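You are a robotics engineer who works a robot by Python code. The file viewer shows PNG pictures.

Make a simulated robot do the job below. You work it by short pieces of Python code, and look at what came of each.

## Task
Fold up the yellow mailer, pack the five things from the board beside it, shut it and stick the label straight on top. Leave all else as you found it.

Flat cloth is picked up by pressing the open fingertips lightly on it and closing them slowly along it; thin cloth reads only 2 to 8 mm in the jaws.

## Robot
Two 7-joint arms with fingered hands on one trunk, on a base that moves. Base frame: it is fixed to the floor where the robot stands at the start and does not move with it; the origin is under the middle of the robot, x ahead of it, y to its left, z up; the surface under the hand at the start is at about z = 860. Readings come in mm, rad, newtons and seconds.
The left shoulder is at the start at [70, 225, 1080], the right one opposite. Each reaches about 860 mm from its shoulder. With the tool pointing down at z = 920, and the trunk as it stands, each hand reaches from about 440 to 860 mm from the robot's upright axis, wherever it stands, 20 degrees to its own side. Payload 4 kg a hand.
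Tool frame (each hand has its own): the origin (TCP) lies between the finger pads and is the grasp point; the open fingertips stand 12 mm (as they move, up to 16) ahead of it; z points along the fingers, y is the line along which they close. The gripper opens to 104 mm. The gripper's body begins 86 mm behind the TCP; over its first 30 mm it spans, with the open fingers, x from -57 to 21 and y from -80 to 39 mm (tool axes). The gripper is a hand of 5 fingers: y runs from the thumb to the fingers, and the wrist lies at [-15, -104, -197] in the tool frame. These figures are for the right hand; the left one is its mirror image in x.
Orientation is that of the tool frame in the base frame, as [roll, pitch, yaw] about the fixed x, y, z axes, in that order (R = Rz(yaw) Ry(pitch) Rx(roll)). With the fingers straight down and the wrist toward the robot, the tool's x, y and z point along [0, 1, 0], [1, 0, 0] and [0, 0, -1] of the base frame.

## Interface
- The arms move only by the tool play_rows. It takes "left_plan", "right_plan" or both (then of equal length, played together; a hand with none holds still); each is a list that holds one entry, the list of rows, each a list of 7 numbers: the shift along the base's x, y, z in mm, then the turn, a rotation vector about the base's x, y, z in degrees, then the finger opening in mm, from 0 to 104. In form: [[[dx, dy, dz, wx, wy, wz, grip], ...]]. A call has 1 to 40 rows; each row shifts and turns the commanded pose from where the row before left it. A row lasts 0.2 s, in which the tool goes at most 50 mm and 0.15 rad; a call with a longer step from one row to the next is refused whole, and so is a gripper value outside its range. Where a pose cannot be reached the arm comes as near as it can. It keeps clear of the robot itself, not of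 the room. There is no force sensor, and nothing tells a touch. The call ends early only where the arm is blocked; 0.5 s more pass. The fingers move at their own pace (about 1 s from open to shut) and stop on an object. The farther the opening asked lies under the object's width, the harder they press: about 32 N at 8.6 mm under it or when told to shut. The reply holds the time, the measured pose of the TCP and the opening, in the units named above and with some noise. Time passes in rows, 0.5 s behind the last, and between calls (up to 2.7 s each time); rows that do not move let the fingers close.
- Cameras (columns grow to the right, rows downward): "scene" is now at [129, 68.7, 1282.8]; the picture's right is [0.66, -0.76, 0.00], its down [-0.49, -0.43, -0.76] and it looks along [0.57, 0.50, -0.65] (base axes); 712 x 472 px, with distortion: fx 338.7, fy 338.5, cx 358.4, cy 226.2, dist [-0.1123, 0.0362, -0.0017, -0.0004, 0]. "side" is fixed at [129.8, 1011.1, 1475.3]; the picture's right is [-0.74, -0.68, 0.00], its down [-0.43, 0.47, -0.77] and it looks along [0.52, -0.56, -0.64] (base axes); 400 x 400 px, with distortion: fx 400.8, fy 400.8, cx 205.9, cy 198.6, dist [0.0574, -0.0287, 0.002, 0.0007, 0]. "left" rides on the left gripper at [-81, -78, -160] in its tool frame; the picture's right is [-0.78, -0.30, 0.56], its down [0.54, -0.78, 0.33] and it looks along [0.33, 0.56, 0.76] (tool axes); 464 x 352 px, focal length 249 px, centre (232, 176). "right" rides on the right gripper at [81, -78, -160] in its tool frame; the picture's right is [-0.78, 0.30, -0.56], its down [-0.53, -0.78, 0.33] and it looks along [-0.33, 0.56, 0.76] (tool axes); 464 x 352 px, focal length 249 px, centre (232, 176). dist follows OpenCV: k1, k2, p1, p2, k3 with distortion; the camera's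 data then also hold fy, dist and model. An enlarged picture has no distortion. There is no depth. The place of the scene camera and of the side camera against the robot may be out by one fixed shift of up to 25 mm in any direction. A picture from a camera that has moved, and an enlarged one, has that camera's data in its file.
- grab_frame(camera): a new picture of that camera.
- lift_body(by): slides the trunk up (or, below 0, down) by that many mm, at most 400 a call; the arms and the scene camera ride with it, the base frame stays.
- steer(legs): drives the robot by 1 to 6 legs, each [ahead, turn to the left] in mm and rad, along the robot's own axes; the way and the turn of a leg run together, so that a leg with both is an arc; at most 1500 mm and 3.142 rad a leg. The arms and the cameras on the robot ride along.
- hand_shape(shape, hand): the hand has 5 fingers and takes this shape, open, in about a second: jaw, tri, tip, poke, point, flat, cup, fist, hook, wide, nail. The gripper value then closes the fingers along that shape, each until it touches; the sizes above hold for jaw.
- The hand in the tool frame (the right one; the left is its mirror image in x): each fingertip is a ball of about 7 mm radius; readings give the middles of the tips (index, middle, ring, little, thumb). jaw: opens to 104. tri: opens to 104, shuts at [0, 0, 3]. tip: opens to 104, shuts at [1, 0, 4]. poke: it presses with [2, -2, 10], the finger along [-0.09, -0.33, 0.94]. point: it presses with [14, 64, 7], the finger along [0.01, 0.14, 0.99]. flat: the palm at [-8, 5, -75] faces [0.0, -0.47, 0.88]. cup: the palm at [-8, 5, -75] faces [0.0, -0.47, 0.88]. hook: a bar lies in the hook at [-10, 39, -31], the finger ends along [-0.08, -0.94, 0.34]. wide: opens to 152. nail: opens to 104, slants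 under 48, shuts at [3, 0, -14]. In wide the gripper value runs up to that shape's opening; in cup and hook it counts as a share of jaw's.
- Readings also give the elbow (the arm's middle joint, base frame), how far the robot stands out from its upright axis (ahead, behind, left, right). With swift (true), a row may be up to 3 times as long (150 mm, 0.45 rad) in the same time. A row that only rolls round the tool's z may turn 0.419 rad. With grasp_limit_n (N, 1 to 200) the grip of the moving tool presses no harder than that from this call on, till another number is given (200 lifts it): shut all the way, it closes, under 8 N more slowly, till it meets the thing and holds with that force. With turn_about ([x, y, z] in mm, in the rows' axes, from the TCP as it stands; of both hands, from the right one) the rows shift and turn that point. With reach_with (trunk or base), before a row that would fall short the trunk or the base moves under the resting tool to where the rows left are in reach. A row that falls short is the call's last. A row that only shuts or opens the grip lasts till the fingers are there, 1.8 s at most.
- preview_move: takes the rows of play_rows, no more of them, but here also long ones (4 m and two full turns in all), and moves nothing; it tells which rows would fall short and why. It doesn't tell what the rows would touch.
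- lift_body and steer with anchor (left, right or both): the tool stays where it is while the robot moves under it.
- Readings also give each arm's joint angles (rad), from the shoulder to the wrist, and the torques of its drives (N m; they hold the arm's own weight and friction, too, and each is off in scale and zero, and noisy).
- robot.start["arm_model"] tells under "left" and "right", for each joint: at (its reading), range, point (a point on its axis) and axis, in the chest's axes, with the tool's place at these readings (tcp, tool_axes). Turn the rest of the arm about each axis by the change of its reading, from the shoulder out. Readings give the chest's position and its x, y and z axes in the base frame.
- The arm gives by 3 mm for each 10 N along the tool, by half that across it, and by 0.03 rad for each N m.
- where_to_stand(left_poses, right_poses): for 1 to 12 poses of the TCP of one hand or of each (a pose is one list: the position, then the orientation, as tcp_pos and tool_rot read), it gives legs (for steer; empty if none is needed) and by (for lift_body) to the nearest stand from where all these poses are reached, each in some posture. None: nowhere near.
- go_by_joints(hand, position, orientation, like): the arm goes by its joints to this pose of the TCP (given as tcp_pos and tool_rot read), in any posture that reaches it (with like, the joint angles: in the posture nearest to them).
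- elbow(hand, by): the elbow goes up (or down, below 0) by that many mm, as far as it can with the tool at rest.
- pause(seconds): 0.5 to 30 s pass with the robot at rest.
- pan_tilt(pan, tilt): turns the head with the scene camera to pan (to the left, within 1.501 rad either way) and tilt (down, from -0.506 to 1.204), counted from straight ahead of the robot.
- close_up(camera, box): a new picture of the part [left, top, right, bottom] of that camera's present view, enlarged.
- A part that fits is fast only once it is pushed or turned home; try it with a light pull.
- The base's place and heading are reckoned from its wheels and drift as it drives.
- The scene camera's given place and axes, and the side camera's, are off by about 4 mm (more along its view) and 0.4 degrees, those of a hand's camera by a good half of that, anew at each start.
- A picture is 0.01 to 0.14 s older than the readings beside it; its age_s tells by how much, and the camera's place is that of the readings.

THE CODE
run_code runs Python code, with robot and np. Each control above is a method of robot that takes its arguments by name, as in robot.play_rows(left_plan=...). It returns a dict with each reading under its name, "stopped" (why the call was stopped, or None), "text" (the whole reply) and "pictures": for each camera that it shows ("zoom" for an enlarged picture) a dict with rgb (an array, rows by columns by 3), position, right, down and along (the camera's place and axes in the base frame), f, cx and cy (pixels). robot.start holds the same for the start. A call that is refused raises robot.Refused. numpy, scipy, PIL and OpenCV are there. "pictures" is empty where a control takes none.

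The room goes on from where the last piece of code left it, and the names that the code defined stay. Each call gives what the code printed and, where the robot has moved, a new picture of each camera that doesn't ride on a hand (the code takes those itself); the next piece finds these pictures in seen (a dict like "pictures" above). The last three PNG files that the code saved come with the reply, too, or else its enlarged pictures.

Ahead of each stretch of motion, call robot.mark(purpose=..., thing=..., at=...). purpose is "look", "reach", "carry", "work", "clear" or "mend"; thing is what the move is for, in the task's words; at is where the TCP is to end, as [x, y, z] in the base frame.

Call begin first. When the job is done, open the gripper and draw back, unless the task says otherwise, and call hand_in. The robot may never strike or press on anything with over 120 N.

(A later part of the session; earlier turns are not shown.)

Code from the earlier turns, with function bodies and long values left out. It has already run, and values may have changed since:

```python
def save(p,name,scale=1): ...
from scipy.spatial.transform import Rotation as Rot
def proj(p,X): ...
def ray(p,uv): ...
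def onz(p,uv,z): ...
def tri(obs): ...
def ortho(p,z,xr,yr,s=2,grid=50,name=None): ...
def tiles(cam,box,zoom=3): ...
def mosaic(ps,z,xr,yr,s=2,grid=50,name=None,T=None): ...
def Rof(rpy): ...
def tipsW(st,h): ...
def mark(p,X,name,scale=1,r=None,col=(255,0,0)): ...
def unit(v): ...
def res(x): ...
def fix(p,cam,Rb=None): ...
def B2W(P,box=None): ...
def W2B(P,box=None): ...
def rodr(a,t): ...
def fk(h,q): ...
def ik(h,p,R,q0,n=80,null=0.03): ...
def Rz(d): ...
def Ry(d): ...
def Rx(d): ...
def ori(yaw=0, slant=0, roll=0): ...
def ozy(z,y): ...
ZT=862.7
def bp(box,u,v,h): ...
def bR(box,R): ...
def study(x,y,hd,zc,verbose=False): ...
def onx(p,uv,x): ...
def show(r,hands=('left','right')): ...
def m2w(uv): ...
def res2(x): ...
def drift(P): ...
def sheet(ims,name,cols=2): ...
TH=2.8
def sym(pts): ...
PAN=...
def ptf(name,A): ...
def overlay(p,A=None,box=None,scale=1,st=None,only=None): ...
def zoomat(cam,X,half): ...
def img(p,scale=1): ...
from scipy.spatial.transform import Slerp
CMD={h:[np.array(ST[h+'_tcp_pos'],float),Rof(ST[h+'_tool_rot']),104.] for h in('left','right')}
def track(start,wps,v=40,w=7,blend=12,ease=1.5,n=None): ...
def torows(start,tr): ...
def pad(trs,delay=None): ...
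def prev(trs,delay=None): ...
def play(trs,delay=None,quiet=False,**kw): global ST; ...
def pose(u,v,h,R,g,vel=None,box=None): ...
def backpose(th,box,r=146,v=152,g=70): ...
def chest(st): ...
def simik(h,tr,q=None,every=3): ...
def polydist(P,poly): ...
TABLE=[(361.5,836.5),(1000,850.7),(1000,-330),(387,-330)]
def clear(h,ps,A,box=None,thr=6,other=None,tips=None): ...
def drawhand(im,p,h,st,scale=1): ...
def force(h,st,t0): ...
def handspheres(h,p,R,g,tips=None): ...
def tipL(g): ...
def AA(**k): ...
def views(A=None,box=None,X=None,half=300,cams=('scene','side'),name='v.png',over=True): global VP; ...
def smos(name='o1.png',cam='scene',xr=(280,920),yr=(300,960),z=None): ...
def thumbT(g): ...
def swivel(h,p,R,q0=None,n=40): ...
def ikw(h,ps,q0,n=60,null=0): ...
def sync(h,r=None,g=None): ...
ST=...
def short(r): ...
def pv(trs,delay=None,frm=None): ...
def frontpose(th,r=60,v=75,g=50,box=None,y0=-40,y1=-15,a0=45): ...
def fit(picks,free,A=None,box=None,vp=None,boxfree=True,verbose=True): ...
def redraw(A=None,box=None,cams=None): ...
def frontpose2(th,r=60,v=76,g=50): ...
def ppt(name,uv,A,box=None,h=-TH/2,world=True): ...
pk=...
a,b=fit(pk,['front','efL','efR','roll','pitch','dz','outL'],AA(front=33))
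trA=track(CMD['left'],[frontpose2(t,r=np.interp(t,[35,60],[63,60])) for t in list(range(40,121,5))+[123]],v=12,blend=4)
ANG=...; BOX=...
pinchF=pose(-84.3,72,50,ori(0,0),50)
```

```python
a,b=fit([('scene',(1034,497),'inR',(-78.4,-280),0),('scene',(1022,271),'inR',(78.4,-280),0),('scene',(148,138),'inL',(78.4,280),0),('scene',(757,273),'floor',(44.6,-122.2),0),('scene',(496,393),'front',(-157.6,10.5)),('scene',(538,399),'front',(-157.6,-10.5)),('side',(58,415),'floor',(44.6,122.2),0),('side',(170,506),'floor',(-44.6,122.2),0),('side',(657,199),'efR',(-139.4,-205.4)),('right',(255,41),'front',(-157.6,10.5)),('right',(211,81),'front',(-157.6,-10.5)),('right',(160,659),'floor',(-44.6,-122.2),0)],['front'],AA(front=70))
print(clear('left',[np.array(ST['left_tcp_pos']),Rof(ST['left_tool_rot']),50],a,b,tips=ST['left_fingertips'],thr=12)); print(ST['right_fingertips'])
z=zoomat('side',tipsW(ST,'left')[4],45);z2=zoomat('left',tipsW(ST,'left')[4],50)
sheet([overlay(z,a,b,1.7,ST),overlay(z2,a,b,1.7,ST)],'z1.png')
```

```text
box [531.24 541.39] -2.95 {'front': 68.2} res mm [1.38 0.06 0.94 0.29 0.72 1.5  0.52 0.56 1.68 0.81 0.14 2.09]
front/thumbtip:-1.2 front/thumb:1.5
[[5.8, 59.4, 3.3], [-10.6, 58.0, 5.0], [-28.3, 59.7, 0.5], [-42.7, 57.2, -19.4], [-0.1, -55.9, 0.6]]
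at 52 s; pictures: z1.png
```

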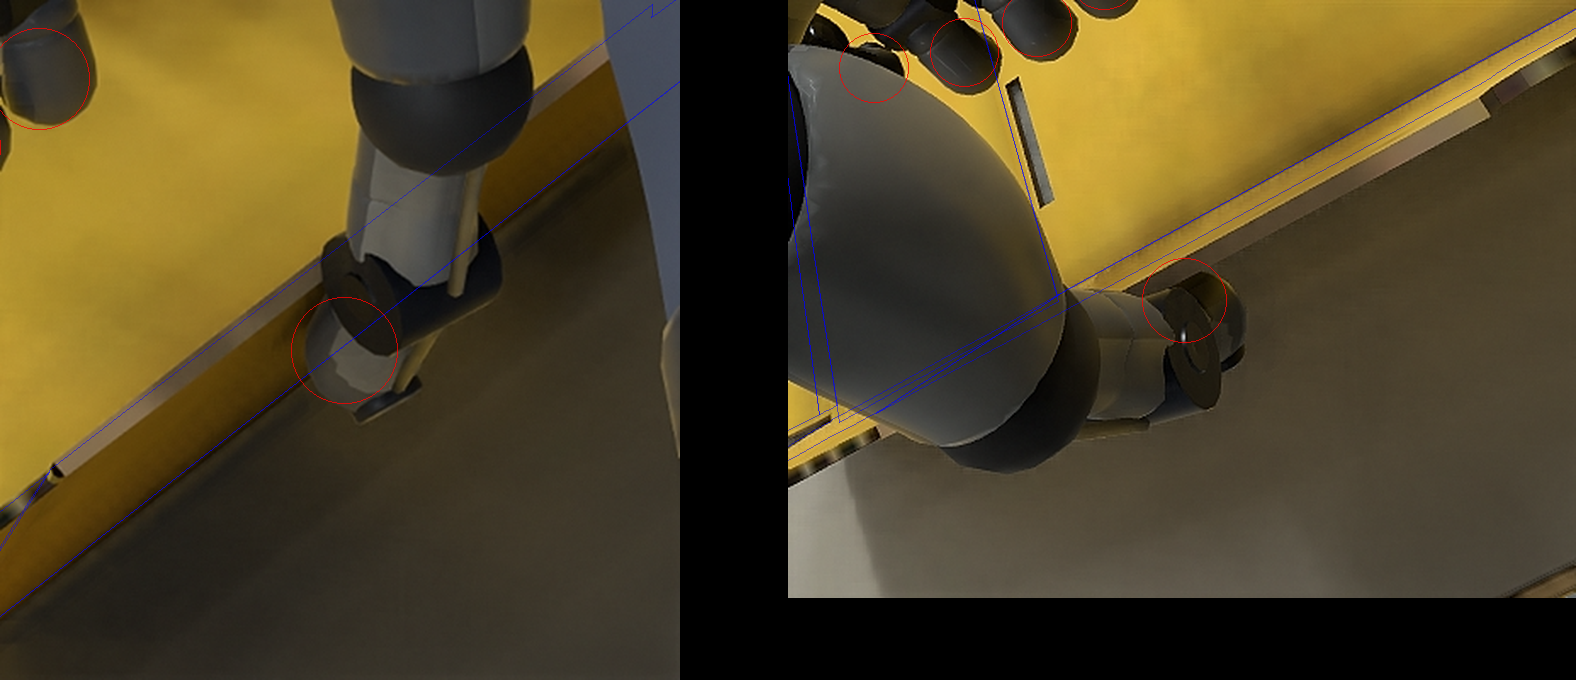

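```python
BOX=b; ANG.update(front=68)
def frontpose3(th,r=61,v=76,g=50):
    t=np.radians(th); al=np.interp(th,[60,100,160],[0,0,-4])
    R=ori(0,al); tip=np.array([-84.3-r*np.cos(t)-9*np.sin(t),v,-1.4+r*np.sin(t)-9*np.cos(t)])
    return pose(*(tip-R@thumbT(g)),R,g)
Rm=[np.array(ST['right_tcp_pos']),Rof(ST['right_tool_rot']),100]
for t in range(110,161,10): print(t,clear('left',frontpose3(t),AA(front=t),other=Rm,thr=5),'| R:',[s for s in clear('right',Rm,AA(front=t),thr=12).split() if not s.startswith(('floor','TABLE'))])
trA=track(CMD['left'],[frontpose3(t) for t in list(range(80,151,5))+[154]],v=14,blend=4)
robot.mark(purpose='work',thing="the yellow mailer's front wall",at=list(trA[-1][0].round()))
if pv({'left':trA}):
    play({'left':trA}); views(AA(front=150),X=bp(BOX,-40,0,30),half=190,cams=('scene','side','right'))
```

```text
110 front/thumbtip:0.1 | R: []
120 front/thumbtip:0.1 | R: []
130 front/thumbtip:0.1 | R: []
140 front/thumbtip:0.1 | R: []
150 front/thumbtip:0.1 | R: []
160 front/thumbtip:0.1 OTHER ringtip/indextip:29.5 | R: []
9 rows; every row is in reach left 
t 54.6 stopped: None base [-39.2, 498.3, 0.075] chest z 1299.1
left [534.4, 618.2, 906.1] [-3.077, -0.001, 1.516] grip 54.8 jaw 
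   q [0.571, 0.208, -0.663, 1.534, 0.218, -1.363, 0.529] tau [13.31, 0.19, 5.75, 2.22, -0.87, 1.5, -0.04] elbow [193.0, 800.4, 1033.6]
right [539.3, 509.8, 872.4] [3.121, 0.009, 3.08] grip 95.3 jaw 
   q [1.052, 0.356, -1.382, 1.054, 1.707, -0.885, -0.998] tau [13.01, 2.18, 0.71, 1.77, -0.48, -1.16, 0.01] elbow [324.3, 203.2, 1147.6]
left off [-0.47  0.89  8.85] [ 0.06  0.1  -0.19] tips [[-6.4, 32.4, 4.0], [11.5, 31.7, 4.0], [27.9, 32.9, 0.0], [42.5, 34.4, -11.4], [1.7, -39.1, 2.6]]
right off [-0.48  2.89  7.2 ] [ 1.15 -0.58 -0.41] tips
at 55 s; pictures: scene, side, scene_v.png, side_v.png, right_v.png
```

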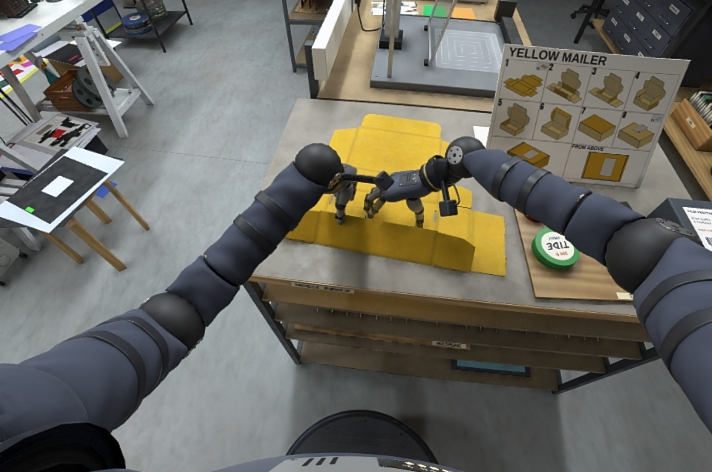

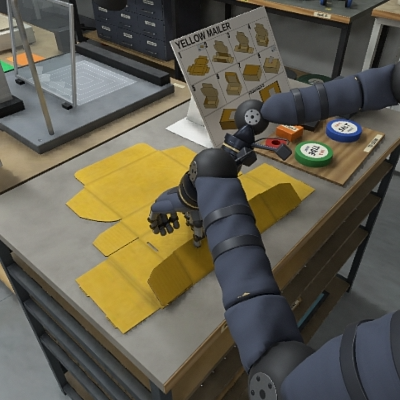

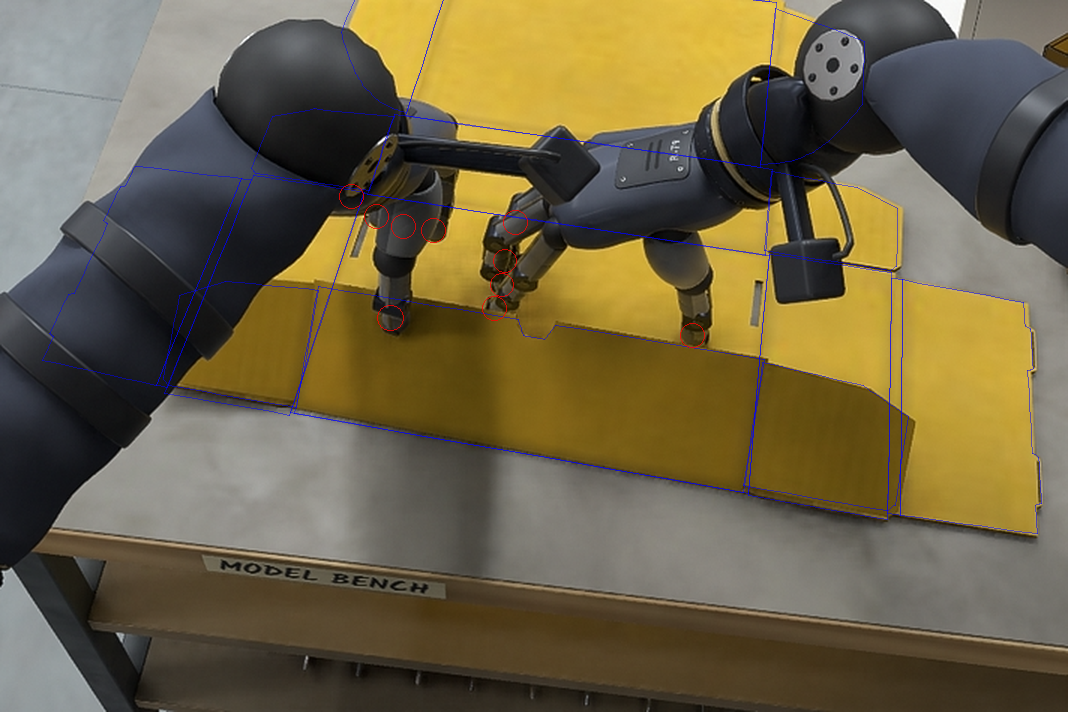

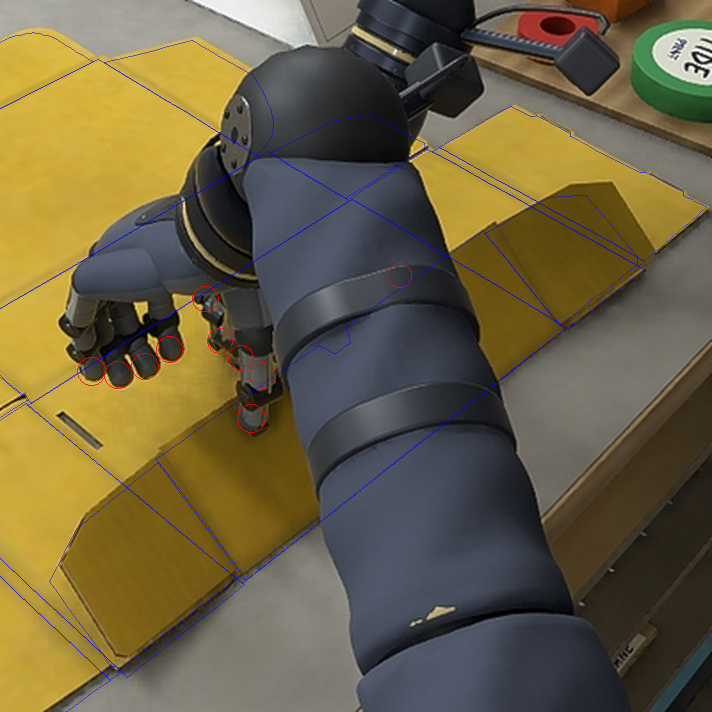

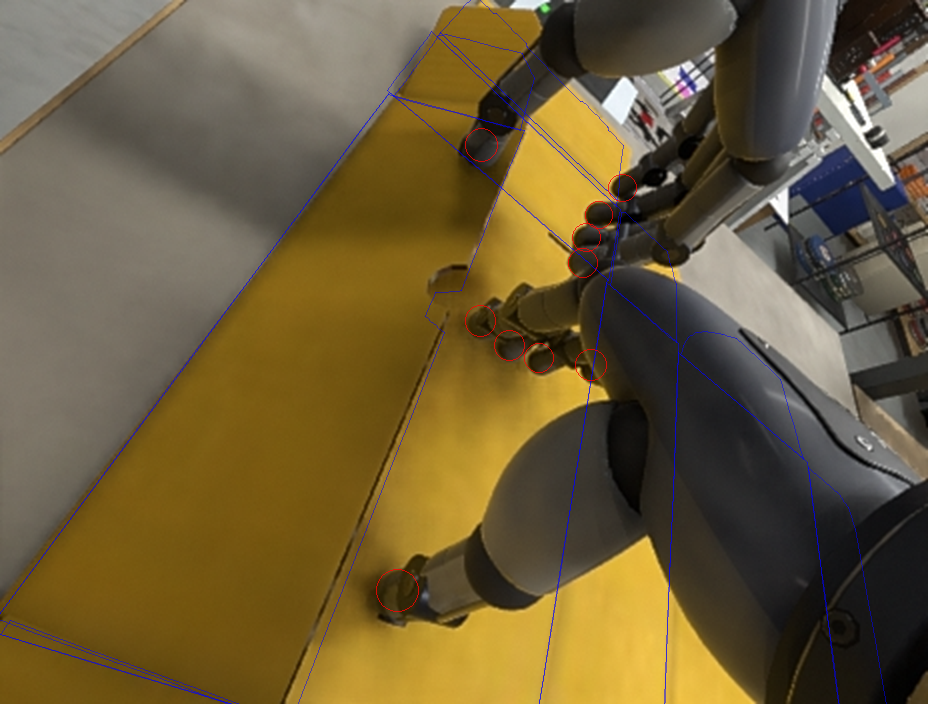

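```python
a,b=fit([('scene',(1035,533),'inR',(-78.4,-280),0),('scene',(1027,304),'inR',(78.4,-280),0),('scene',(756,303),'floor',(44.6,-122.2),0),('scene',(314,282),'front',(-157.6,126)),('scene',(768,359),'front',(-157.6,-126)),('scene',(914,421),'efR',(-139.4,-205.4)),('side',(80,429),'floor',(44.6,122.2),0),('side',(62,563),'efL',(-139.4,205.4)),('side',(612,183),'efR',(-139.4,-205.4)),('side',(198,38),'flR',(293.3,-181.4),0),('right',(468,267),'front',(-157.6,10.5)),('right',(448,310),'front',(-157.6,-10.5))],['front'],AA(front=140))
BOX=b
pinchF=pose(-92,72,48,ori(0,0),70)
robot.mark(purpose='reach',thing="the yellow mailer's front wall",at=list(pinchF[0].round()))
play({'left':track(CMD['left'],[frontpose3(125,r=60),frontpose3(100,r=56,g=56),pinchF],v=16,ease=1,blend=5)}); views(AA(front=80),X=bp(BOX,-60,0,30),half=190,cams=('scene','side','right'))
```

```text
box [533.66 540.  ] -3.74 {'front': 136.5} res mm [2.22 1.08 1.06 1.1  0.85 1.1  0.58 5.52 7.55 1.21 1.67 1.39]
t 57.5 stopped: None base [-39.2, 498.3, 0.075] chest z 1299.7
left [447.8, 618.6, 913.5] [3.139, 0.001, 1.503] grip 69.0 jaw 
   q [0.354, 0.337, -0.691, 1.93, 0.126, -1.435, 0.628] tau [11.14, 0.47, 6.0, 4.75, -0.18, 0.61, -0.02] elbow [122.0, 835.1, 1009.0]
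right [540.7, 508.7, 872.7] [3.115, 0.005, 3.078] grip 94.2 jaw 
   q [1.052, 0.363, -1.379, 1.061, 1.709, -0.885, -0.995] tau [12.46, 0.11, 0.21, 1.49, -0.66, -0.69, -0.12] elbow [319.4, 201.4, 1144.0]
left off [1.24 0.75 2.8 ] [-0.07 -0.14 -0.14] tips [[-6.1, 42.0, 4.0], [10.9, 41.9, 4.3], [27.5, 42.2, -0.1], [41.9, 41.0, -12.3], [0.0, -43.1, 3.9]]
right off [0.92 1.79 7.5 ] [ 1.5  -0.38 -0.53] tips
at 58 s; pictures: scene, side, scene_v.png, side_v.png, right_v.png
```

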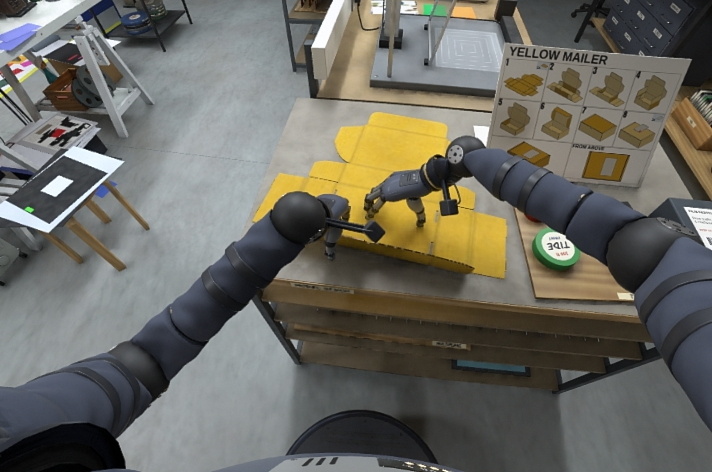

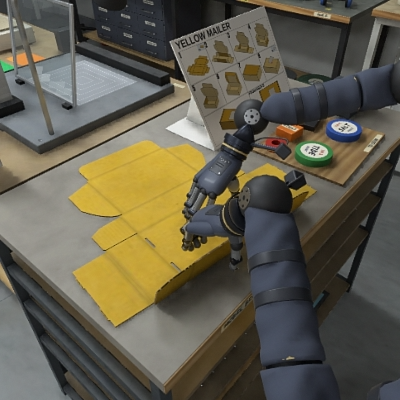

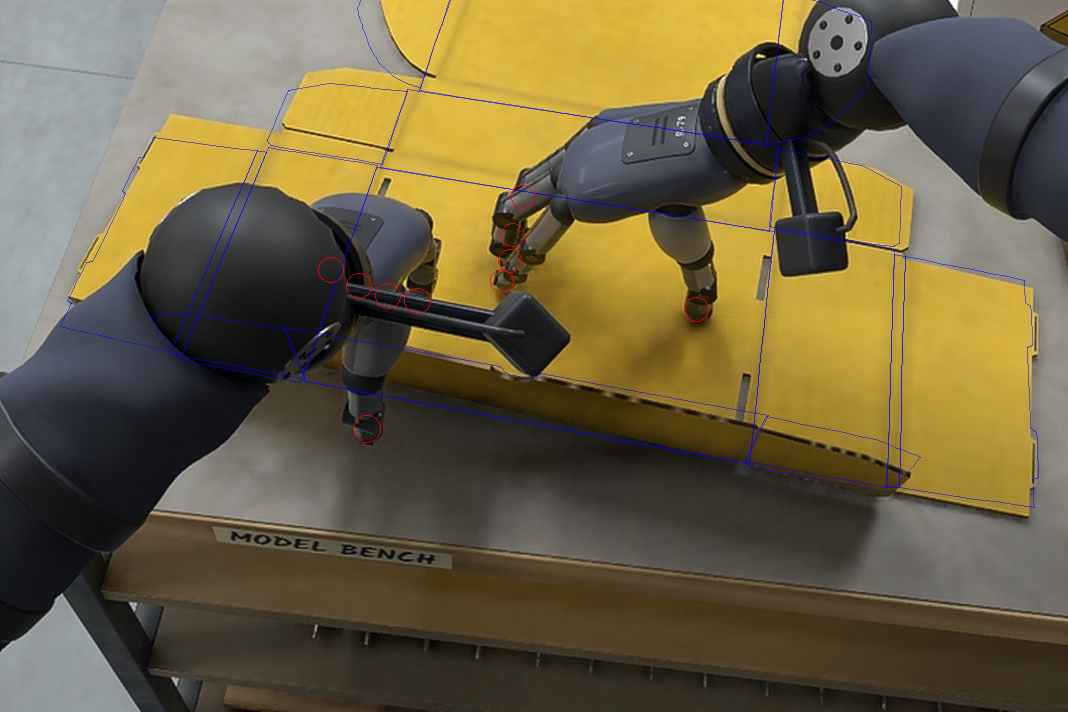

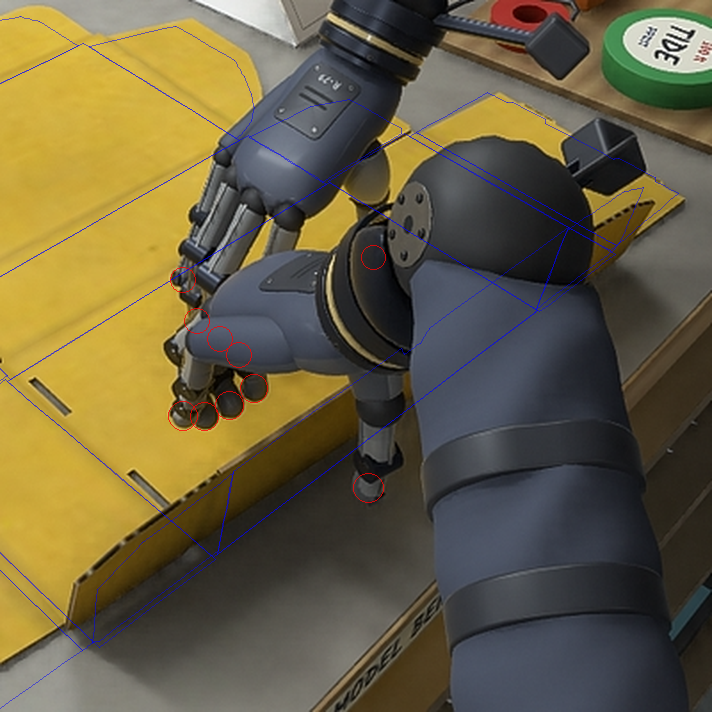

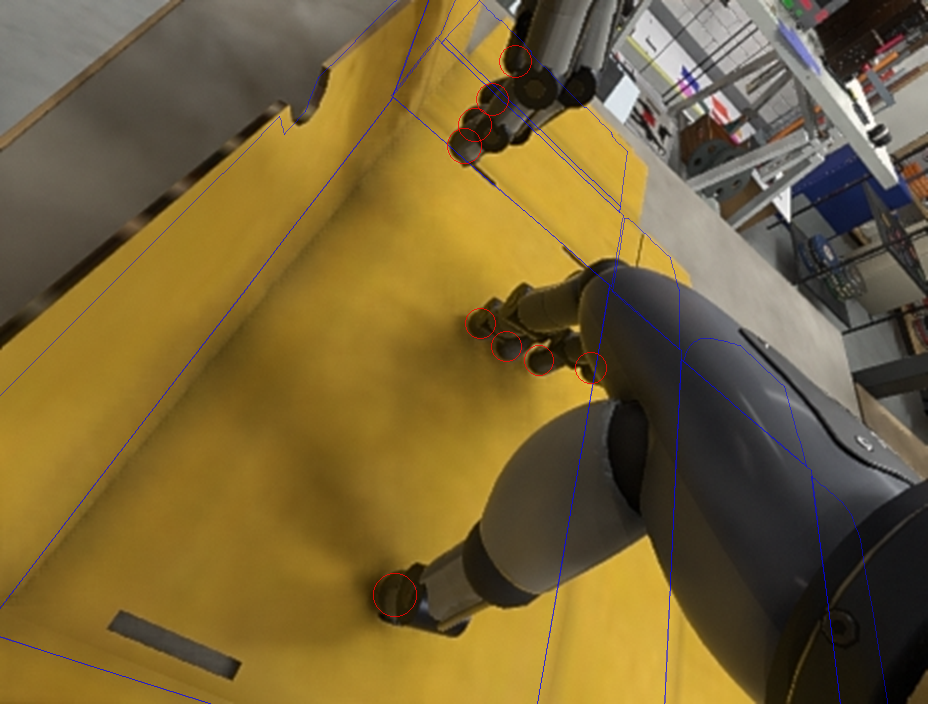

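```python
ANG,BOX=fit([('scene',(1027,516),'inR',(-78.4,-280),0),('scene',(1032,288),'inR',(78.4,-280),0),('scene',(170,115),'inL',(78.4,280),0),('scene',(70,299),'inL',(-78.4,280),0),('scene',(763,278),'floor',(44.6,-122.2),0),('scene',(491,367),'front',(-157.6,10.5)),('scene',(909,475),'efR',(-139.4,-205.4)),('side',(50,396),'floor',(44.6,122.2),0),('side',(73,585),'efL',(-139.4,205.4)),('side',(653,203),'efR',(-139.4,-205.4)),('right',(327,67),'front',(-157.6,10.5)),('right',(284,102),'front',(-157.6,-10.5)),('right',(174,645),'floor',(-44.6,-122.2),0)],['front'],AA(front=76))
redraw(cams=('scene','side'))
print(W2B(tipsW(ST,'left'))-[0,0,ZT]);print(W2B(tipsW(ST,'right'))-[0,0,ZT])
```

```text
box [540.14 539.64] -6.63 {'front': 73.5} res mm [0.73 1.02 0.27 2.03 0.53 1.18 0.78 0.68 0.66 1.15 2.01 1.15 1.  ]
[[ -58.58   63.69   46.92]
 [ -59.49   80.66   46.6 ]
 [ -60.     97.26   50.98]
 [ -61.92  111.6    63.16]
 [-143.88   65.71   46.79]]
[[ -4.75  28.41   8.25]
 [ 12.21  27.62   7.59]
 [ 29.27  30.41  11.23]
 [ 43.71  28.13  31.13]
 [  6.38 -87.16   6.49]]
at 58 s; pictures: scene_v.png, side_v.png
```

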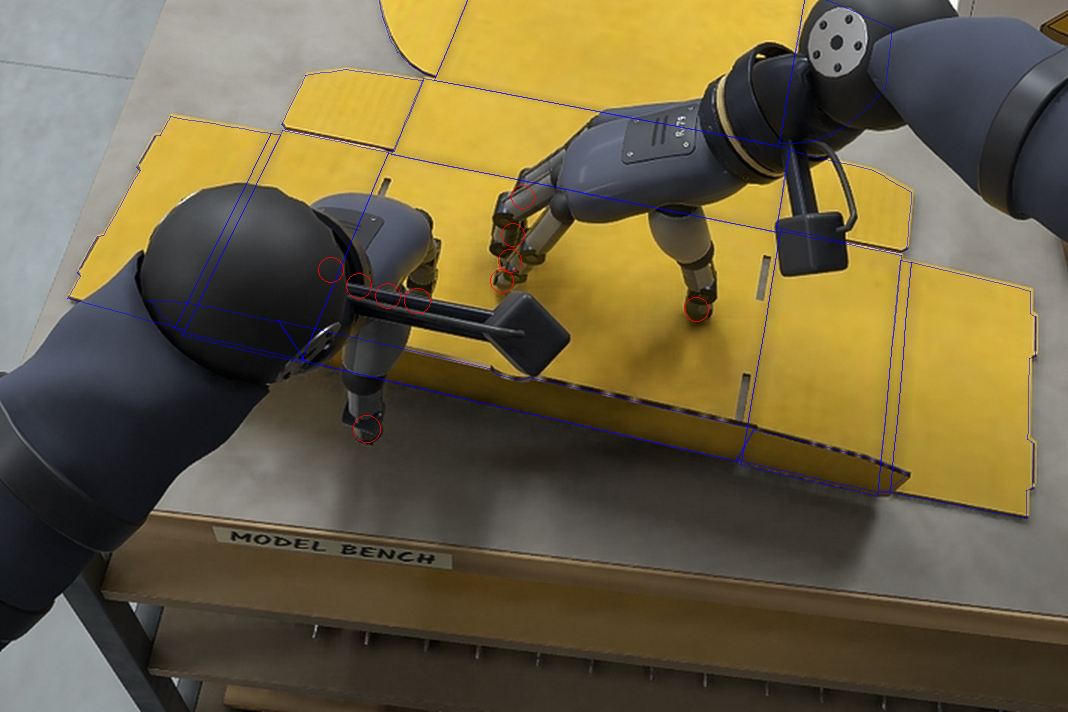

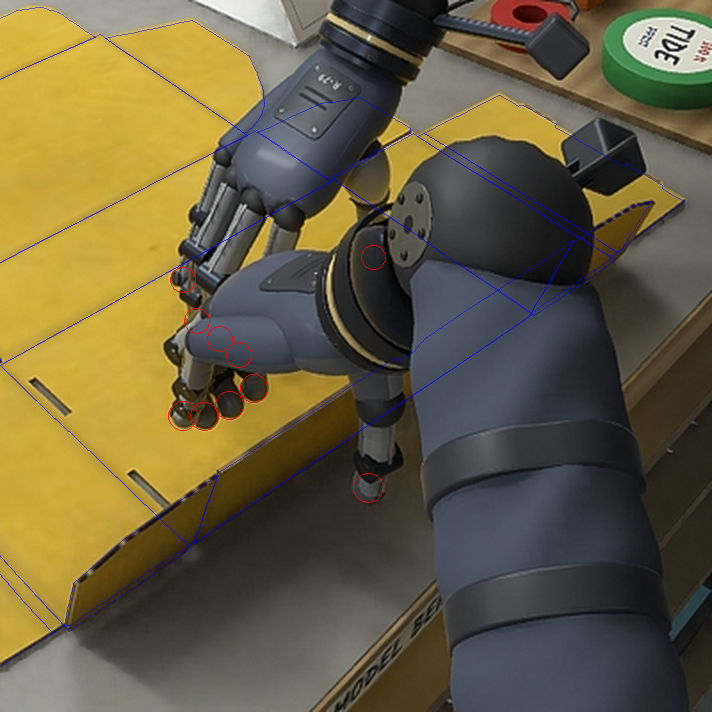

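```python
_hs={}
def hs0(h,g):
    k=(h,round(g))
    if k not in _hs:
        N,C,r=handspheres(h,np.zeros(3),np.eye(3),g); _hs[k]=(np.array(N),C,r)
    return _hs[k]
def dists(Cb,r,A,box,pans,table=True):
    D={}
    for k in pans:
        R,t=ptf(k,A); Q=(Cb-t)@R; D[k]=np.hypot(polydist(Q,PAN[k][3]),np.maximum(0,np.abs(Q[:,2]+TH/2)-TH/2))-r
    if table:
        C=B2W(Cb+[0,0,ZT],box); D['T']=np.hypot(polydist(C,TABLE),np.maximum(0,np.abs(C[:,2]-847.5)-12.5))-r
    return D
def backL(th,al,be,ga,g,r=62,v=108):
    """index tip on the back wall's outer face; al in-plane slant, be tilt behind the plane, ga lead about the crease"""
    t=np.radians(th); Rb=Ry(-(th+ga-90))@Rz(-be)@ori(-90,al)
    tip=np.array([84.3+r*np.cos(t)+8.4*np.sin(t),v,-1.4+r*np.sin(t)-8.4*np.cos(t)])
    return tip-Rb@tipL(g),Rb
c,Rc=chest(ST); qL=np.array(ST['left_joint angles'])
import itertools,time
t_=time.time()
for yaw,cx,cy in[(30,500,690),(45,510,685),(60,520,680)]:
    box=dict(c=np.array([cx,cy],float),yaw=np.radians(yaw)); print('yaw',yaw)
    for th in(0,20,45,70,95,135):
        A=AA(back=th); cands=[]
        for g in(10,60,104):
            N,C0,r0=hs0('left',g); m=(N!='indextip'); m[1::2]=False
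            for al,be,ga in itertools.product((20,35,50,65,80,95),(5,15,25),(-45,-25,0,20,45)):
                p,Rb=backL(th,al,be,ga,g); D=dists(C0[m]@Rb.T+p,r0[m],A,box,['back','ebL','flL','lid','outL','inL','floor'])
                d=min(x.min() for x in D.values())
                if d>1.5: cands.append((g,al,be,ga,d,p,Rb))
        res=[]
        for g,al,be,ga,d,p,Rb in cands:
            P=B2W(p+[0,0,ZT],box);R=bR(box,Rb); w=P+R@np.array([15,-104,-197]); ds=np.linalg.norm(w-(c+Rc@np.array([70,225,0])))
            res.append((round(ds),g,al,be,ga,round(d,1)))
        res.sort(); print('  th',th,len(cands),res[:5])
print(time.time()-t_)
```

```text
yaw 30
  th 0 33 [(704, 104, 95, 15, 20, np.float64(5.8)), (728, 104, 65, 15, 0, np.float64(3.8)), (731, 104, 80, 15, 20, np.float64(4.6)), (732, 104, 95, 25, 20, np.float64(4.5)), (739, 60, 65, 15, 0, np.float64(2.5))]
  th 20 43 [(714, 104, 80, 15, 0, np.float64(3.7)), (720, 104, 95, 5, 20, np.float64(3.0)), (746, 104, 65, 15, 0, np.float64(4.1)), (747, 104, 80, 25, 0, np.float64(4.1)), (751, 60, 95, 15, 20, np.float64(2.1))]
  th 45 58 [(740, 104, 95, 15, 0, np.float64(3.9)), (745, 10, 80, 15, 0, np.float64(2.8)), (747, 104, 80, 15, 0, np.float64(4.2)), (754, 60, 65, 15, 0, np.float64(2.5)), (755, 104, 65, 25, -25, np.float64(1.7))]
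  th 70 64 [(702, 104, 20, 15, 0, np.float64(2.0)), (718, 104, 35, 15, 0, np.float64(3.1)), (720, 10, 20, 5, -25, np.float64(3.5)), (720, 60, 20, 5, -25, np.float64(1.8)), (720, 104, 20, 5, -25, np.float64(6.8))]
  th 95 68 [(611, 104, 20, 15, 0, np.float64(2.0)), (632, 10, 20, 5, -25, np.float64(3.5)), (635, 60, 20, 5, -25, np.float64(1.8)), (639, 104, 20, 5, -25, np.float64(6.8)), (641, 104, 20, 25, 0, np.float64(4.0))]
  th 135 69 [(481, 104, 20, 15, 0, np.float64(2.0)), (491, 104, 20, 25, 0, np.float64(4.0)), (498, 10, 20, 5, -25, np.float64(3.5)), (506, 60, 20, 5, -25, np.float64(1.8)), (515, 104, 20, 5, -25, np.float64(6.8))]
yaw 45
  th 0 51 [(659, 10, 80, 15, 0, np.float64(2.4)), (668, 104, 95, 15, 20, np.float64(5.8)), (684, 104, 80, 15, 20, np.float64(4.6)), (688, 10, 80, 25, 0, np.float64(1.5)), (698, 104, 95, 25, 20, np.float64(8.9))]
  th 20 57 [(666, 104, 80, 15, 0, np.float64(3.1)), (678, 10, 80, 15, 0, np.float64(2.8)), (679, 104, 95, 5, 20, np.float64(3.0)), (689, 104, 65, 15, 0, np.float64(4.1)), (702, 104, 80, 25, 0, np.float64(7.4))]
  th 45 62 [(690, 10, 80, 15, 0, np.float64(2.8)), (693, 60, 65, 15, 0, np.float64(2.5)), (695, 104, 65, 15, 0, np.float64(4.1)), (696, 104, 80, 15, 0, np.float64(4.2)), (697, 60, 50, 15, 0, np.float64(1.6))]
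  th 70 64 [(630, 104, 20, 15, 0, np.float64(2.0)), (645, 104, 35, 15, 0, np.float64(3.1)), (648, 104, 20, 5, -25, np.float64(6.8)), (651, 60, 20, 5, -25, np.float64(1.8)), (654, 10, 20, 5, -25, np.float64(3.5))]
  th 95 66 [(539, 104, 20, 15, 0, np.float64(2.0)), (565, 60, 20, 5, -25, np.float64(1.8)), (566, 10, 20, 5, -25, np.float64(3.5)), (566, 104, 20, 5, -25, np.float64(6.8)), (571, 104, 20, 25, 0, np.float64(4.0))]
  th 135 71 [(416, 104, 20, 15, 0, np.float64(2.0)), (426, 104, 20, 25, 0, np.float64(4.0)), (439, 10, 20, 5, -25, np.float64(3.5)), (442, 60, 20, 5, -25, np.float64(1.8)), (446, 104, 20, 5, -25, np.float64(6.8))]
yaw 60
  th 0 39 [(640, 104, 95, 15, 20, np.float64(5.8)), (643, 104, 80, 15, 20, np.float64(4.6)), (653, 104, 65, 15, 20, np.float64(2.7)), (655, 104, 80, 5, 45, np.float64(1.7)), (661, 104, 65, 25, 0, np.float64(3.2))]
  th 20 49 [(634, 104, 65, 15, 0, np.float64(3.4)), (646, 104, 95, 5, 20, np.float64(3.0)), (652, 104, 50, 15, 0, np.float64(3.7)), (657, 104, 65, 15, 20, np.float64(2.7)), (662, 104, 80, 25, 0, np.float64(7.4))]
  th 45 57 [(628, 60, 50, 15, 0, np.float64(1.6)), (629, 104, 35, 15, 0, np.float64(3.1)), (629, 104, 50, 15, 0, np.float64(3.7)), (634, 104, 20, 15, 0, np.float64(2.0)), (636, 104, 65, 15, 0, np.float64(4.1))]
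  th 70 58 [(551, 104, 20, 15, 0, np.float64(2.0)), (568, 104, 35, 15, 0, np.float64(3.1)), (570, 104, 20, 5, -25, np.float64(6.8)), (575, 60, 20, 5, -25, np.float64(1.8)), (581, 10, 20, 5, -25, np.float64(3.5))]
  th 95 62 [(463, 104, 20, 15, 0, np.float64(2.0)), (489, 104, 20, 5, -25, np.float64(6.8)), (492, 60, 20, 5, -25, np.float64(1.8)), (496, 104, 20, 25, 0, np.float64(4.0)), (497, 10, 20, 5, -25, np.float64(3.5))]
  th 135 67 [(361, 104, 20, 15, 0, np.float64(2.0)), (369, 104, 20, 25, 0, np.float64(4.0)), (384, 104, 20, 5, -25, np.float64(6.8)), (385, 60, 20, 5, -25, np.float64(1.8)), (388, 10, 20, 5, -25, np.float64(3.5))]
19.19994592666626
at 58 s; pictures: none, as the robot has not moved
```

```python
from scipy.optimize import minimize
def hsg(h,g):
    g=float(np.clip(g,0,104)); N,C,r=hs0(h,60)
    return handspheres(h,np.zeros(3),np.eye(3),g)
B1=dict(c=np.array([508,688.]),yaw=np.radians(50))
def backLp(th,al,be,ga,g,r=62,v=108,box=None):
    p,Rb=backL(th,al,be,ga,g,r,v); return pose(*p,Rb,g,box=box or B1)
key={-10:(85,14,18,60),0:(84,14,16,60),20:(74,14,6,66),45:(56,14,-2,76),70:(38,14,-10,84),95:(28,12,-18,88),115:(24,10,-28,88),137:(22,8,-42,88)}
def keyp(th,**k):
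    T_=sorted(key); x=[np.interp(th,T_,[key[t][i] for t in T_]) for i in range(4)]; return backLp(th,*x,**k)
holdB=pose(-88,85,3,ori(0,0),70,box=B1)
for th in(-10,0,10,20,33,45,58,70,82,95,115,135):
    print(th,clear('left',keyp(th),AA(back=max(0,th)),B1,thr=4,other=holdB))
print('R',clear('right',holdB,AA(back=135),B1,thr=15))
def simik2(h,tr,q,dx=0,dz=0,pr=1):
    c,Rc=chest(ST); c=c+Rc@np.array([dx,0,dz]); out=[]
    for i,ps in enumerate(tr):
        q,e,mg,P=ik(h,Rc.T@(ps[0]-c),Rc.T@ps[1],q,40); out.append((e,mg))
        if pr and(i%pr==0 or i==len(tr)-1): print('  ',i,q,round(e,1),round(mg,2),'elbow',(Rc@P[3]+c).round())
    return q
for dx,dz in[(0,-100),(60,-100),(0,-180)]:
    print(dx,dz); simik2('left',[keyp(t) for t in(-10,20,45,70,95,115,135)],np.array([.53,.22,.49,.8,.98,-.96,.74]),dx,dz); simik2('right',[holdB],np.array(ST['right_joint angles']),dx,dz)
```

```text
-10 inL/cam:-0.3 TABLE/thumbtip:3.1
0 back/indextip:0.1 back/index:1.0 lid/indextip:3.2 lid/index:3.6 ebL/index:1.1 ebL/indextip:1.6 inL/cam:1.8 flL/index:4.0 TABLE/thumbtip:2.7
10 back/indextip:0.1 back/index:1.4 lid/indextip:3.2 lid/index:3.6 ebL/index:1.6 ebL/indextip:2.1 flL/index:3.9 TABLE/thumbtip:0.1
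20 back/indextip:0.1 back/index:2.0 lid/indextip:3.3 lid/index:3.7 ebL/index:2.2 ebL/indextip:2.7 TABLE/thumbtip:-2.8
33 back/indextip:0.1 back/index:2.3 lid/indextip:3.1 lid/index:3.5 ebL/index:2.7 ebL/indextip:3.2 flL/index:3.6 TABLE/thumbtip:0.4
45 back/indextip:0.1 back/index:2.8 lid/indextip:3.1 lid/index:3.5 ebL/index:3.5 flL/index:3.6
58 back/indextip:0.1 back/index:3.5 lid/indextip:3.2 lid/index:3.8 flL/index:3.8
70 back/indextip:0.1 lid/indextip:3.5
82 back/indextip:0.1 lid/indextip:3.9
95 back/indextip:0.1
115 back/indextip:0.1 ebL/thumbtip:-0.1
135 back/indextip:0.2 ebL/thumbtip:-7.2 ebL/thumb:3.5
R floor/indextip:-7.0 floor/middletip:-7.0 floor/ringtip:-3.7 floor/middle:8.3 floor/index:8.8 floor/littletip:10.1 floor/ring:12.8 front/thenar:0.8 tuck/wrist:14.5 TABLE/middletip:-5.5 TABLE/indextip:-5.0 TABLE/ringtip:-1.0 TABLE/thumbtip:-0.0 TABLE/middle:11.0 TABLE/index:11.5 TABLE/littletip:12.8
0 -100
   0 [ 0.18 -0.08  0.76  1.14  1.92 -1.09 -0.58] 0.0 0.32 elbow [ 80. 720. 878.]
   1 [ 0.31  0.1   0.75  0.92  1.9  -1.39 -0.82] 0.0 0.5 elbow [115. 784. 893.]
   2 [ 0.4   0.34  0.5   0.82  1.88 -1.57 -1.  ] 0.0 0.44 elbow [131. 859. 923.]
   3 [ 0.39  0.56  0.2   1.03  1.88 -1.54 -1.06] 0.0 0.47 elbow [117. 915. 951.]
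   4 [ 0.26  0.71  0.09  1.41  1.79 -1.35 -1.02] 0.0 0.66 elbow [ 74. 951. 965.]
   5 [ 0.14  0.79  0.07  1.66  1.68 -1.19 -0.96] 0.0 0.81 elbow [ 42. 967. 973.]
   6 [ 0.03  0.82  0.07  1.83  1.55 -1.06 -0.9 ] 0.0 0.68 elbow [ 14. 972. 977.]
   0 [ 1.07  0.14 -1.48  1.74  0.63 -1.2   0.82] 0.0 0.54 elbow [ 330.  276. 1043.]
60 -100
   0 [ 0.01 -0.11  0.73  1.32  2.   -1.09 -0.54] 0.0 0.29 elbow [ 84. 712. 871.]
   1 [ 0.12  0.07  0.72  1.15  1.99 -1.39 -0.75] 0.0 0.47 elbow [117. 773. 876.]
   2 [ 0.17  0.33  0.52  1.1   1.98 -1.55 -0.92] 0.0 0.46 elbow [127. 854. 899.]
   3 [ 0.15  0.58  0.29  1.28  1.96 -1.51 -1.  ] 0.0 0.5 elbow [112. 923. 934.]
   4 [ 0.02  0.73  0.23  1.62  1.84 -1.33 -0.99] 0.0 0.67 elbow [ 73. 959. 959.]
   5 [-0.11  0.79  0.25  1.85  1.7  -1.19 -0.94] 0.0 0.66 elbow [ 42. 970. 970.]
   6 [-0.23  0.78  0.27  2.01  1.55 -1.08 -0.91] 0.0 0.5 elbow [ 16. 967. 971.]
   0 [ 1.01  0.13 -1.51  1.9   0.52 -1.33  0.93] 0.0 0.53 elbow [ 379.  281. 1025.]
0 -180
   0 [ 0.07 -0.06  0.59  1.48  1.91 -0.87 -0.32] 0.0 0.35 elbow [ 46. 725. 792.]
   1 [ 0.22  0.09  0.64  1.29  1.93 -1.22 -0.56] 0.0 0.49 elbow [ 89. 778. 804.]
   2 [ 0.33  0.35  0.48  1.16  1.92 -1.46 -0.73] 0.0 0.55 elbow [112. 861. 836.]
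   3 [ 0.39  0.62  0.2   1.24  1.92 -1.5  -0.83] 0.0 0.51 elbow [111. 934. 883.]
   4 [ 0.33  0.81  0.08  1.53  1.84 -1.36 -0.83] 0.0 0.65 elbow [ 81. 975. 913.]
   5 [ 0.24  0.91  0.06  1.76  1.74 -1.22 -0.78] 0.0 0.76 elbow [ 53. 994. 929.]
   6 [ 0.12  0.96  0.08  1.93  1.62 -1.09 -0.72] 0.0 0.59 elbow [  28. 1003.  937.]
   0 [ 1.3   0.14 -1.49  1.81  0.83 -1.26  0.9 ] 0.0 0.54 elbow [ 358.  277. 1035.]
at 58 s; pictures: none, as the robot has not moved
```

```python
_N,_C0,_r=handspheres('left',np.zeros(3),np.eye(3),30)
def hsi(h,g):
    return hs0(h,4*round(g/4))
def costkey(x,th,ref):
    al,be,ga,g=x; N,C0,r0=hsi('left',g); p,Rb=backL(th,al,be,ga,g)
    D=dists(C0@Rb.T+p,r0,AA(back=max(0,th)),B1,['back','ebL','flL','lid','outL','inL','floor'])
    need=np.where(N=='indextip',0,np.where(N=='index',2,7.))
    cst=sum((np.maximum(0,(need if k!='T' else 9)-d)**2).max() for k,d in D.items())
    return cst+0.004*np.sum((np.array(x)-ref)**2*np.array([1,2,1,.3]))
ref={-12:(82,15,16,30),0:(82,15,14,30),20:(72,15,6,30),45:(55,15,-2,30),70:(38,14,-10,30),95:(26,12,-18,30),115:(18,10,-28,30),137:(14,8,-42,30)}
for g in(16,40):
    for th,rf in ref.items():
        rf=np.array(rf,float);rf[3]=g
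        s=minimize(lambda y:costkey([*y,g],th,rf),rf[:3],method='Nelder-Mead',options=dict(xatol=.5,fatol=.05,initial_simplex=rf[:3]+np.vstack([np.zeros(3),8*np.eye(3)])))
        print(g,th,s.x.round(),round(s.fun,1),clear('left',backLp(th,*s.x,g),AA(back=max(0,th)),B1,thr=7))
```

```text
16 -12 [72. 15. 26.] 0.8 
16 0 [64. 17. -1.] 2.3 back/indextip:0.1 back/index:2.7 lid/indextip:1.6 lid/index:1.7 flL/index:2.0 flL/indextip:2.5
16 20 [71. 17. -0.] 0.2 back/indextip:0.1 back/index:2.5 lid/indextip:1.7 lid/index:1.9 ebL/index:5.9 ebL/indextip:6.4 flL/index:1.9 flL/indextip:2.4
16 45 [55. 15. -5.] 0.0 back/indextip:0.1 back/index:3.3 lid/indextip:1.7 lid/index:2.0 flL/index:2.9 flL/indextip:3.5
16 70 [ 38.  14. -10.] 0.0 back/indextip:0.1 back/index:3.9 lid/indextip:1.8 lid/index:2.2 flL/index:5.9 flL/indextip:6.2
16 95 [ 26.  12. -17.] 0.0 back/indextip:0.1 back/index:4.9 lid/indextip:2.8 lid/index:3.6 ebL/thumbtip:7.0
16 115 [ 16.  12. -26.] 0.1 back/indextip:0.1 back/index:5.8 lid/indextip:3.8 lid/index:5.2 ebL/thumbtip:7.0
16 137 [  8.  12. -38.] 0.3 back/indextip:0.2 lid/indextip:4.9 ebL/thumbtip:6.9
40 -12 [80. 16. 26.] 0.4 
40 0 [89. 30. 32.] 3.5 back/indextip:0.1 back/index:1.4 lid/index:2.2 lid/indextip:2.3 ebL/index:2.2 ebL/indextip:2.7 flL/index:2.3 flL/indextip:2.8
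40 20 [60. 19.  1.] 0.8 back/indextip:0.1 back/index:2.4 lid/indextip:1.8 lid/index:1.9 ebL/index:5.9 ebL/indextip:6.4 flL/index:1.9 flL/indextip:2.4
40 45 [55. 15. -2.] 0.0 back/indextip:0.1 back/index:2.7 lid/indextip:1.8 lid/index:2.0 ebL/index:6.7 flL/index:2.1 flL/indextip:2.6
40 70 [ 38.  14. -10.] 0.0 back/indextip:0.1 back/index:4.2 lid/indextip:2.3 lid/index:2.9 flL/index:4.6 flL/indextip:5.1
40 95 [ 26.  12. -18.] 0.0 back/indextip:0.1 back/index:5.6 lid/indextip:3.4 lid/index:4.5
40 115 [ 17.  11. -27.] 0.0 back/indextip:0.1 lid/indextip:4.2 lid/index:6.4 ebL/thumbtip:7.0
40 137 [  9.  11. -40.] 0.2 back/indextip:0.2 lid/indextip:5.3 ebL/thumbtip:7.0
at 58 s; pictures: none, as the robot has not moved
```

```python
key={-14:(72,17,14,16),0:(68,19,2,16),20:(68,20,0,16),45:(55,20,-5,16),70:(38,18,-10,16),95:(26,16,-17,16),115:(16,14,-26,16),137:(8,13,-38,16)}
for th in(-14,-7,0,10,20,33,45,70,95,115,135): print(th,clear('left',keyp(th,r=59),AA(back=max(0,th)),B1,thr=5,other=holdB))
wL=keyp(-14,r=59,v=255)
robot.mark(purpose='reach',thing="the yellow mailer's front wall",at=list(bp(BOX,-99,88,48).round()))
cL=W2B(CMD['left'][0])-[0,0,ZT]; cR=W2B(CMD['right'][0])-[0,0,ZT]
trL=track(CMD['left'],[pose(cL[0],cL[1]+8,100,ori(-3,0),66,30),(np.array([430,800,985.]),ori(-25,20,-15),45),(np.array([390,985,905.]),Slerp([0,1],Rot.from_matrix([ori(-25,20,-15),wL[1]]))(0.75).as_matrix(),24),wL],blend=14,w=7.5)
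pinchR=pose(-99,88,48,ori(0,12),50)
trR=track(CMD['right'],[pose(cR[0],cR[1],30,ori(85,0),100,20),pose(-30,10,105,ori(50,3),75),pose(-110,85,108,ori(3,12),52),pinchR+(20,)],blend=12,w=7.5)
T=pad({'left':trL,'right':trR},{'right':1}); print(len(trL),len(trR))
for i in range(len(T['left'])):
    s=clear('left',T['left'][i],ANG,other=T['right'][i],thr=8),clear('right',T['right'][i],ANG,thr=8)
    if any(s) and i>1: print(i,s)
for f in np.linspace(0,1,9):
    bb=dict(c=BOX['c']*(1-f)+B1['c']*f,yaw=BOX['yaw']*(1-f)+B1['yaw']*f); print(f,clear('left',wL,ANG,bb,thr=20),end=';')
ST=robot.lift_body(by=-100,anchor='both'); show(ST)
pv({'left':trL+track(wL,[keyp(t,r=59) for t in(-14,0,20,45,70,95,115,135)]),'right':trR+track(pinchR,[pose(-99,88,54,ori(0,12),0,box=B1)])})
```

```text
-14 TABLE/thumbtip:1.7
-7 TABLE/thumbtip:3.0
0 back/indextip:0.1 back/index:1.5 lid/index:1.5 lid/indextip:2.0 flL/index:1.7 flL/indextip:2.2
10 back/indextip:0.1 back/index:1.9 lid/index:1.8 lid/indextip:2.3 flL/index:2.0 flL/indextip:2.5
20 back/indextip:0.1 back/index:2.2 lid/index:2.2 lid/indextip:2.7 flL/index:2.4 flL/indextip:2.9
33 back/indextip:0.1 back/index:2.4 lid/index:2.3 lid/indextip:2.5 flL/index:2.8 flL/indextip:3.3
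45 back/indextip:0.1 back/index:2.7 lid/index:2.4 lid/indextip:2.5 flL/index:3.4 flL/indextip:3.9
70 back/indextip:0.1 back/index:2.7 lid/indextip:2.2 lid/index:2.2
95 back/indextip:0.1 back/index:3.6 lid/indextip:3.0 lid/index:3.3
115 back/indextip:0.1 lid/indextip:4.4 lid/index:5.0
135 back/indextip:0.2
21 17
0.0 ;0.125 ;0.25 ;0.375 ;0.5 ;0.625 ;0.75 ;0.875 ;1.0 ;t 60.8 stopped: None base [-39.2, 498.3, 0.075] chest z 1203.3
left [447.2, 617.9, 914.1] [3.139, 0.001, 1.503] grip 69.3 jaw 
   q [0.511, 0.298, -0.634, 2.072, 0.229, -1.726, 0.609] tau [11.63, 0.03, 5.72, 3.93, -0.37, 0.76, 0.01] elbow [172.0, 826.3, 929.5]
right [540.6, 508.9, 871.7] [3.122, 0.006, 3.083] grip 92.1 jaw 
   q [1.211, 0.452, -1.391, 1.267, 1.714, -0.977, -0.801] tau [12.77, -0.98, 1.59, 1.58, -0.14, -0.36, -0.07] elbow [336.8, 175.5, 1098.1]
46 rows; every row is in reach left
at 61 s; pictures: scene, side
```

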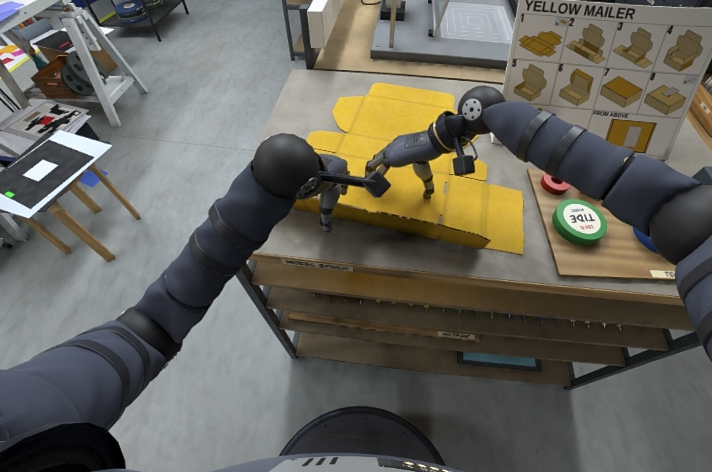

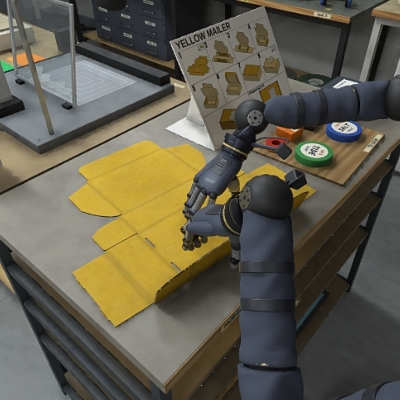

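```python
play({'left':trL,'right':trR},delay={'right':1}); views(X=bp(BOX,-60,40,30),half=190,cams=('scene','side','right'))
```

```text
t 68.2 stopped: None base [-39.2, 498.3, 0.075] chest z 1201.0
left [390.4, 953.5, 834.0] [0.313, 1.278, -0.697] grip 16.8 jaw 
   q [0.056, 0.288, 0.709, 0.949, 2.152, -1.375, -0.372] tau [6.0, 9.46, 3.93, 5.58, 1.19, -0.39, -0.02] elbow [33.8, 837.5, 889.5]
right [451.9, 637.4, 911.3] [2.934, -0.001, 1.46] grip 50.7 jaw 
   q [1.229, -0.023, -1.609, 1.653, 0.398, -1.792, 1.768] tau [16.72, -2.29, 5.72, 2.24, -0.96, -0.24, -0.01] elbow [348.3, 326.3, 1090.2]
left off [1.28 0.64 3.33] [0.13 0.18 0.13] tips [[-6.1, 15.3, 4.2], [11.1, 14.9, 3.3], [26.7, 16.3, 0.2], [43.7, 17.5, -11.8], [0.0, -15.7, 3.6]]
right off [-0.06 -1.08  0.6 ] [0.07 0.1  0.28] tips [[5.5, 32.7, 4.1], [-10.6, 31.5, 4.1], [-27.3, 32.8, -0.9], [-43.6, 34.9, -12.2], [0.3, -33.7, 3.3]]
at 68 s; pictures: scene, side, scene_v.png, side_v.png, right_v.png
```

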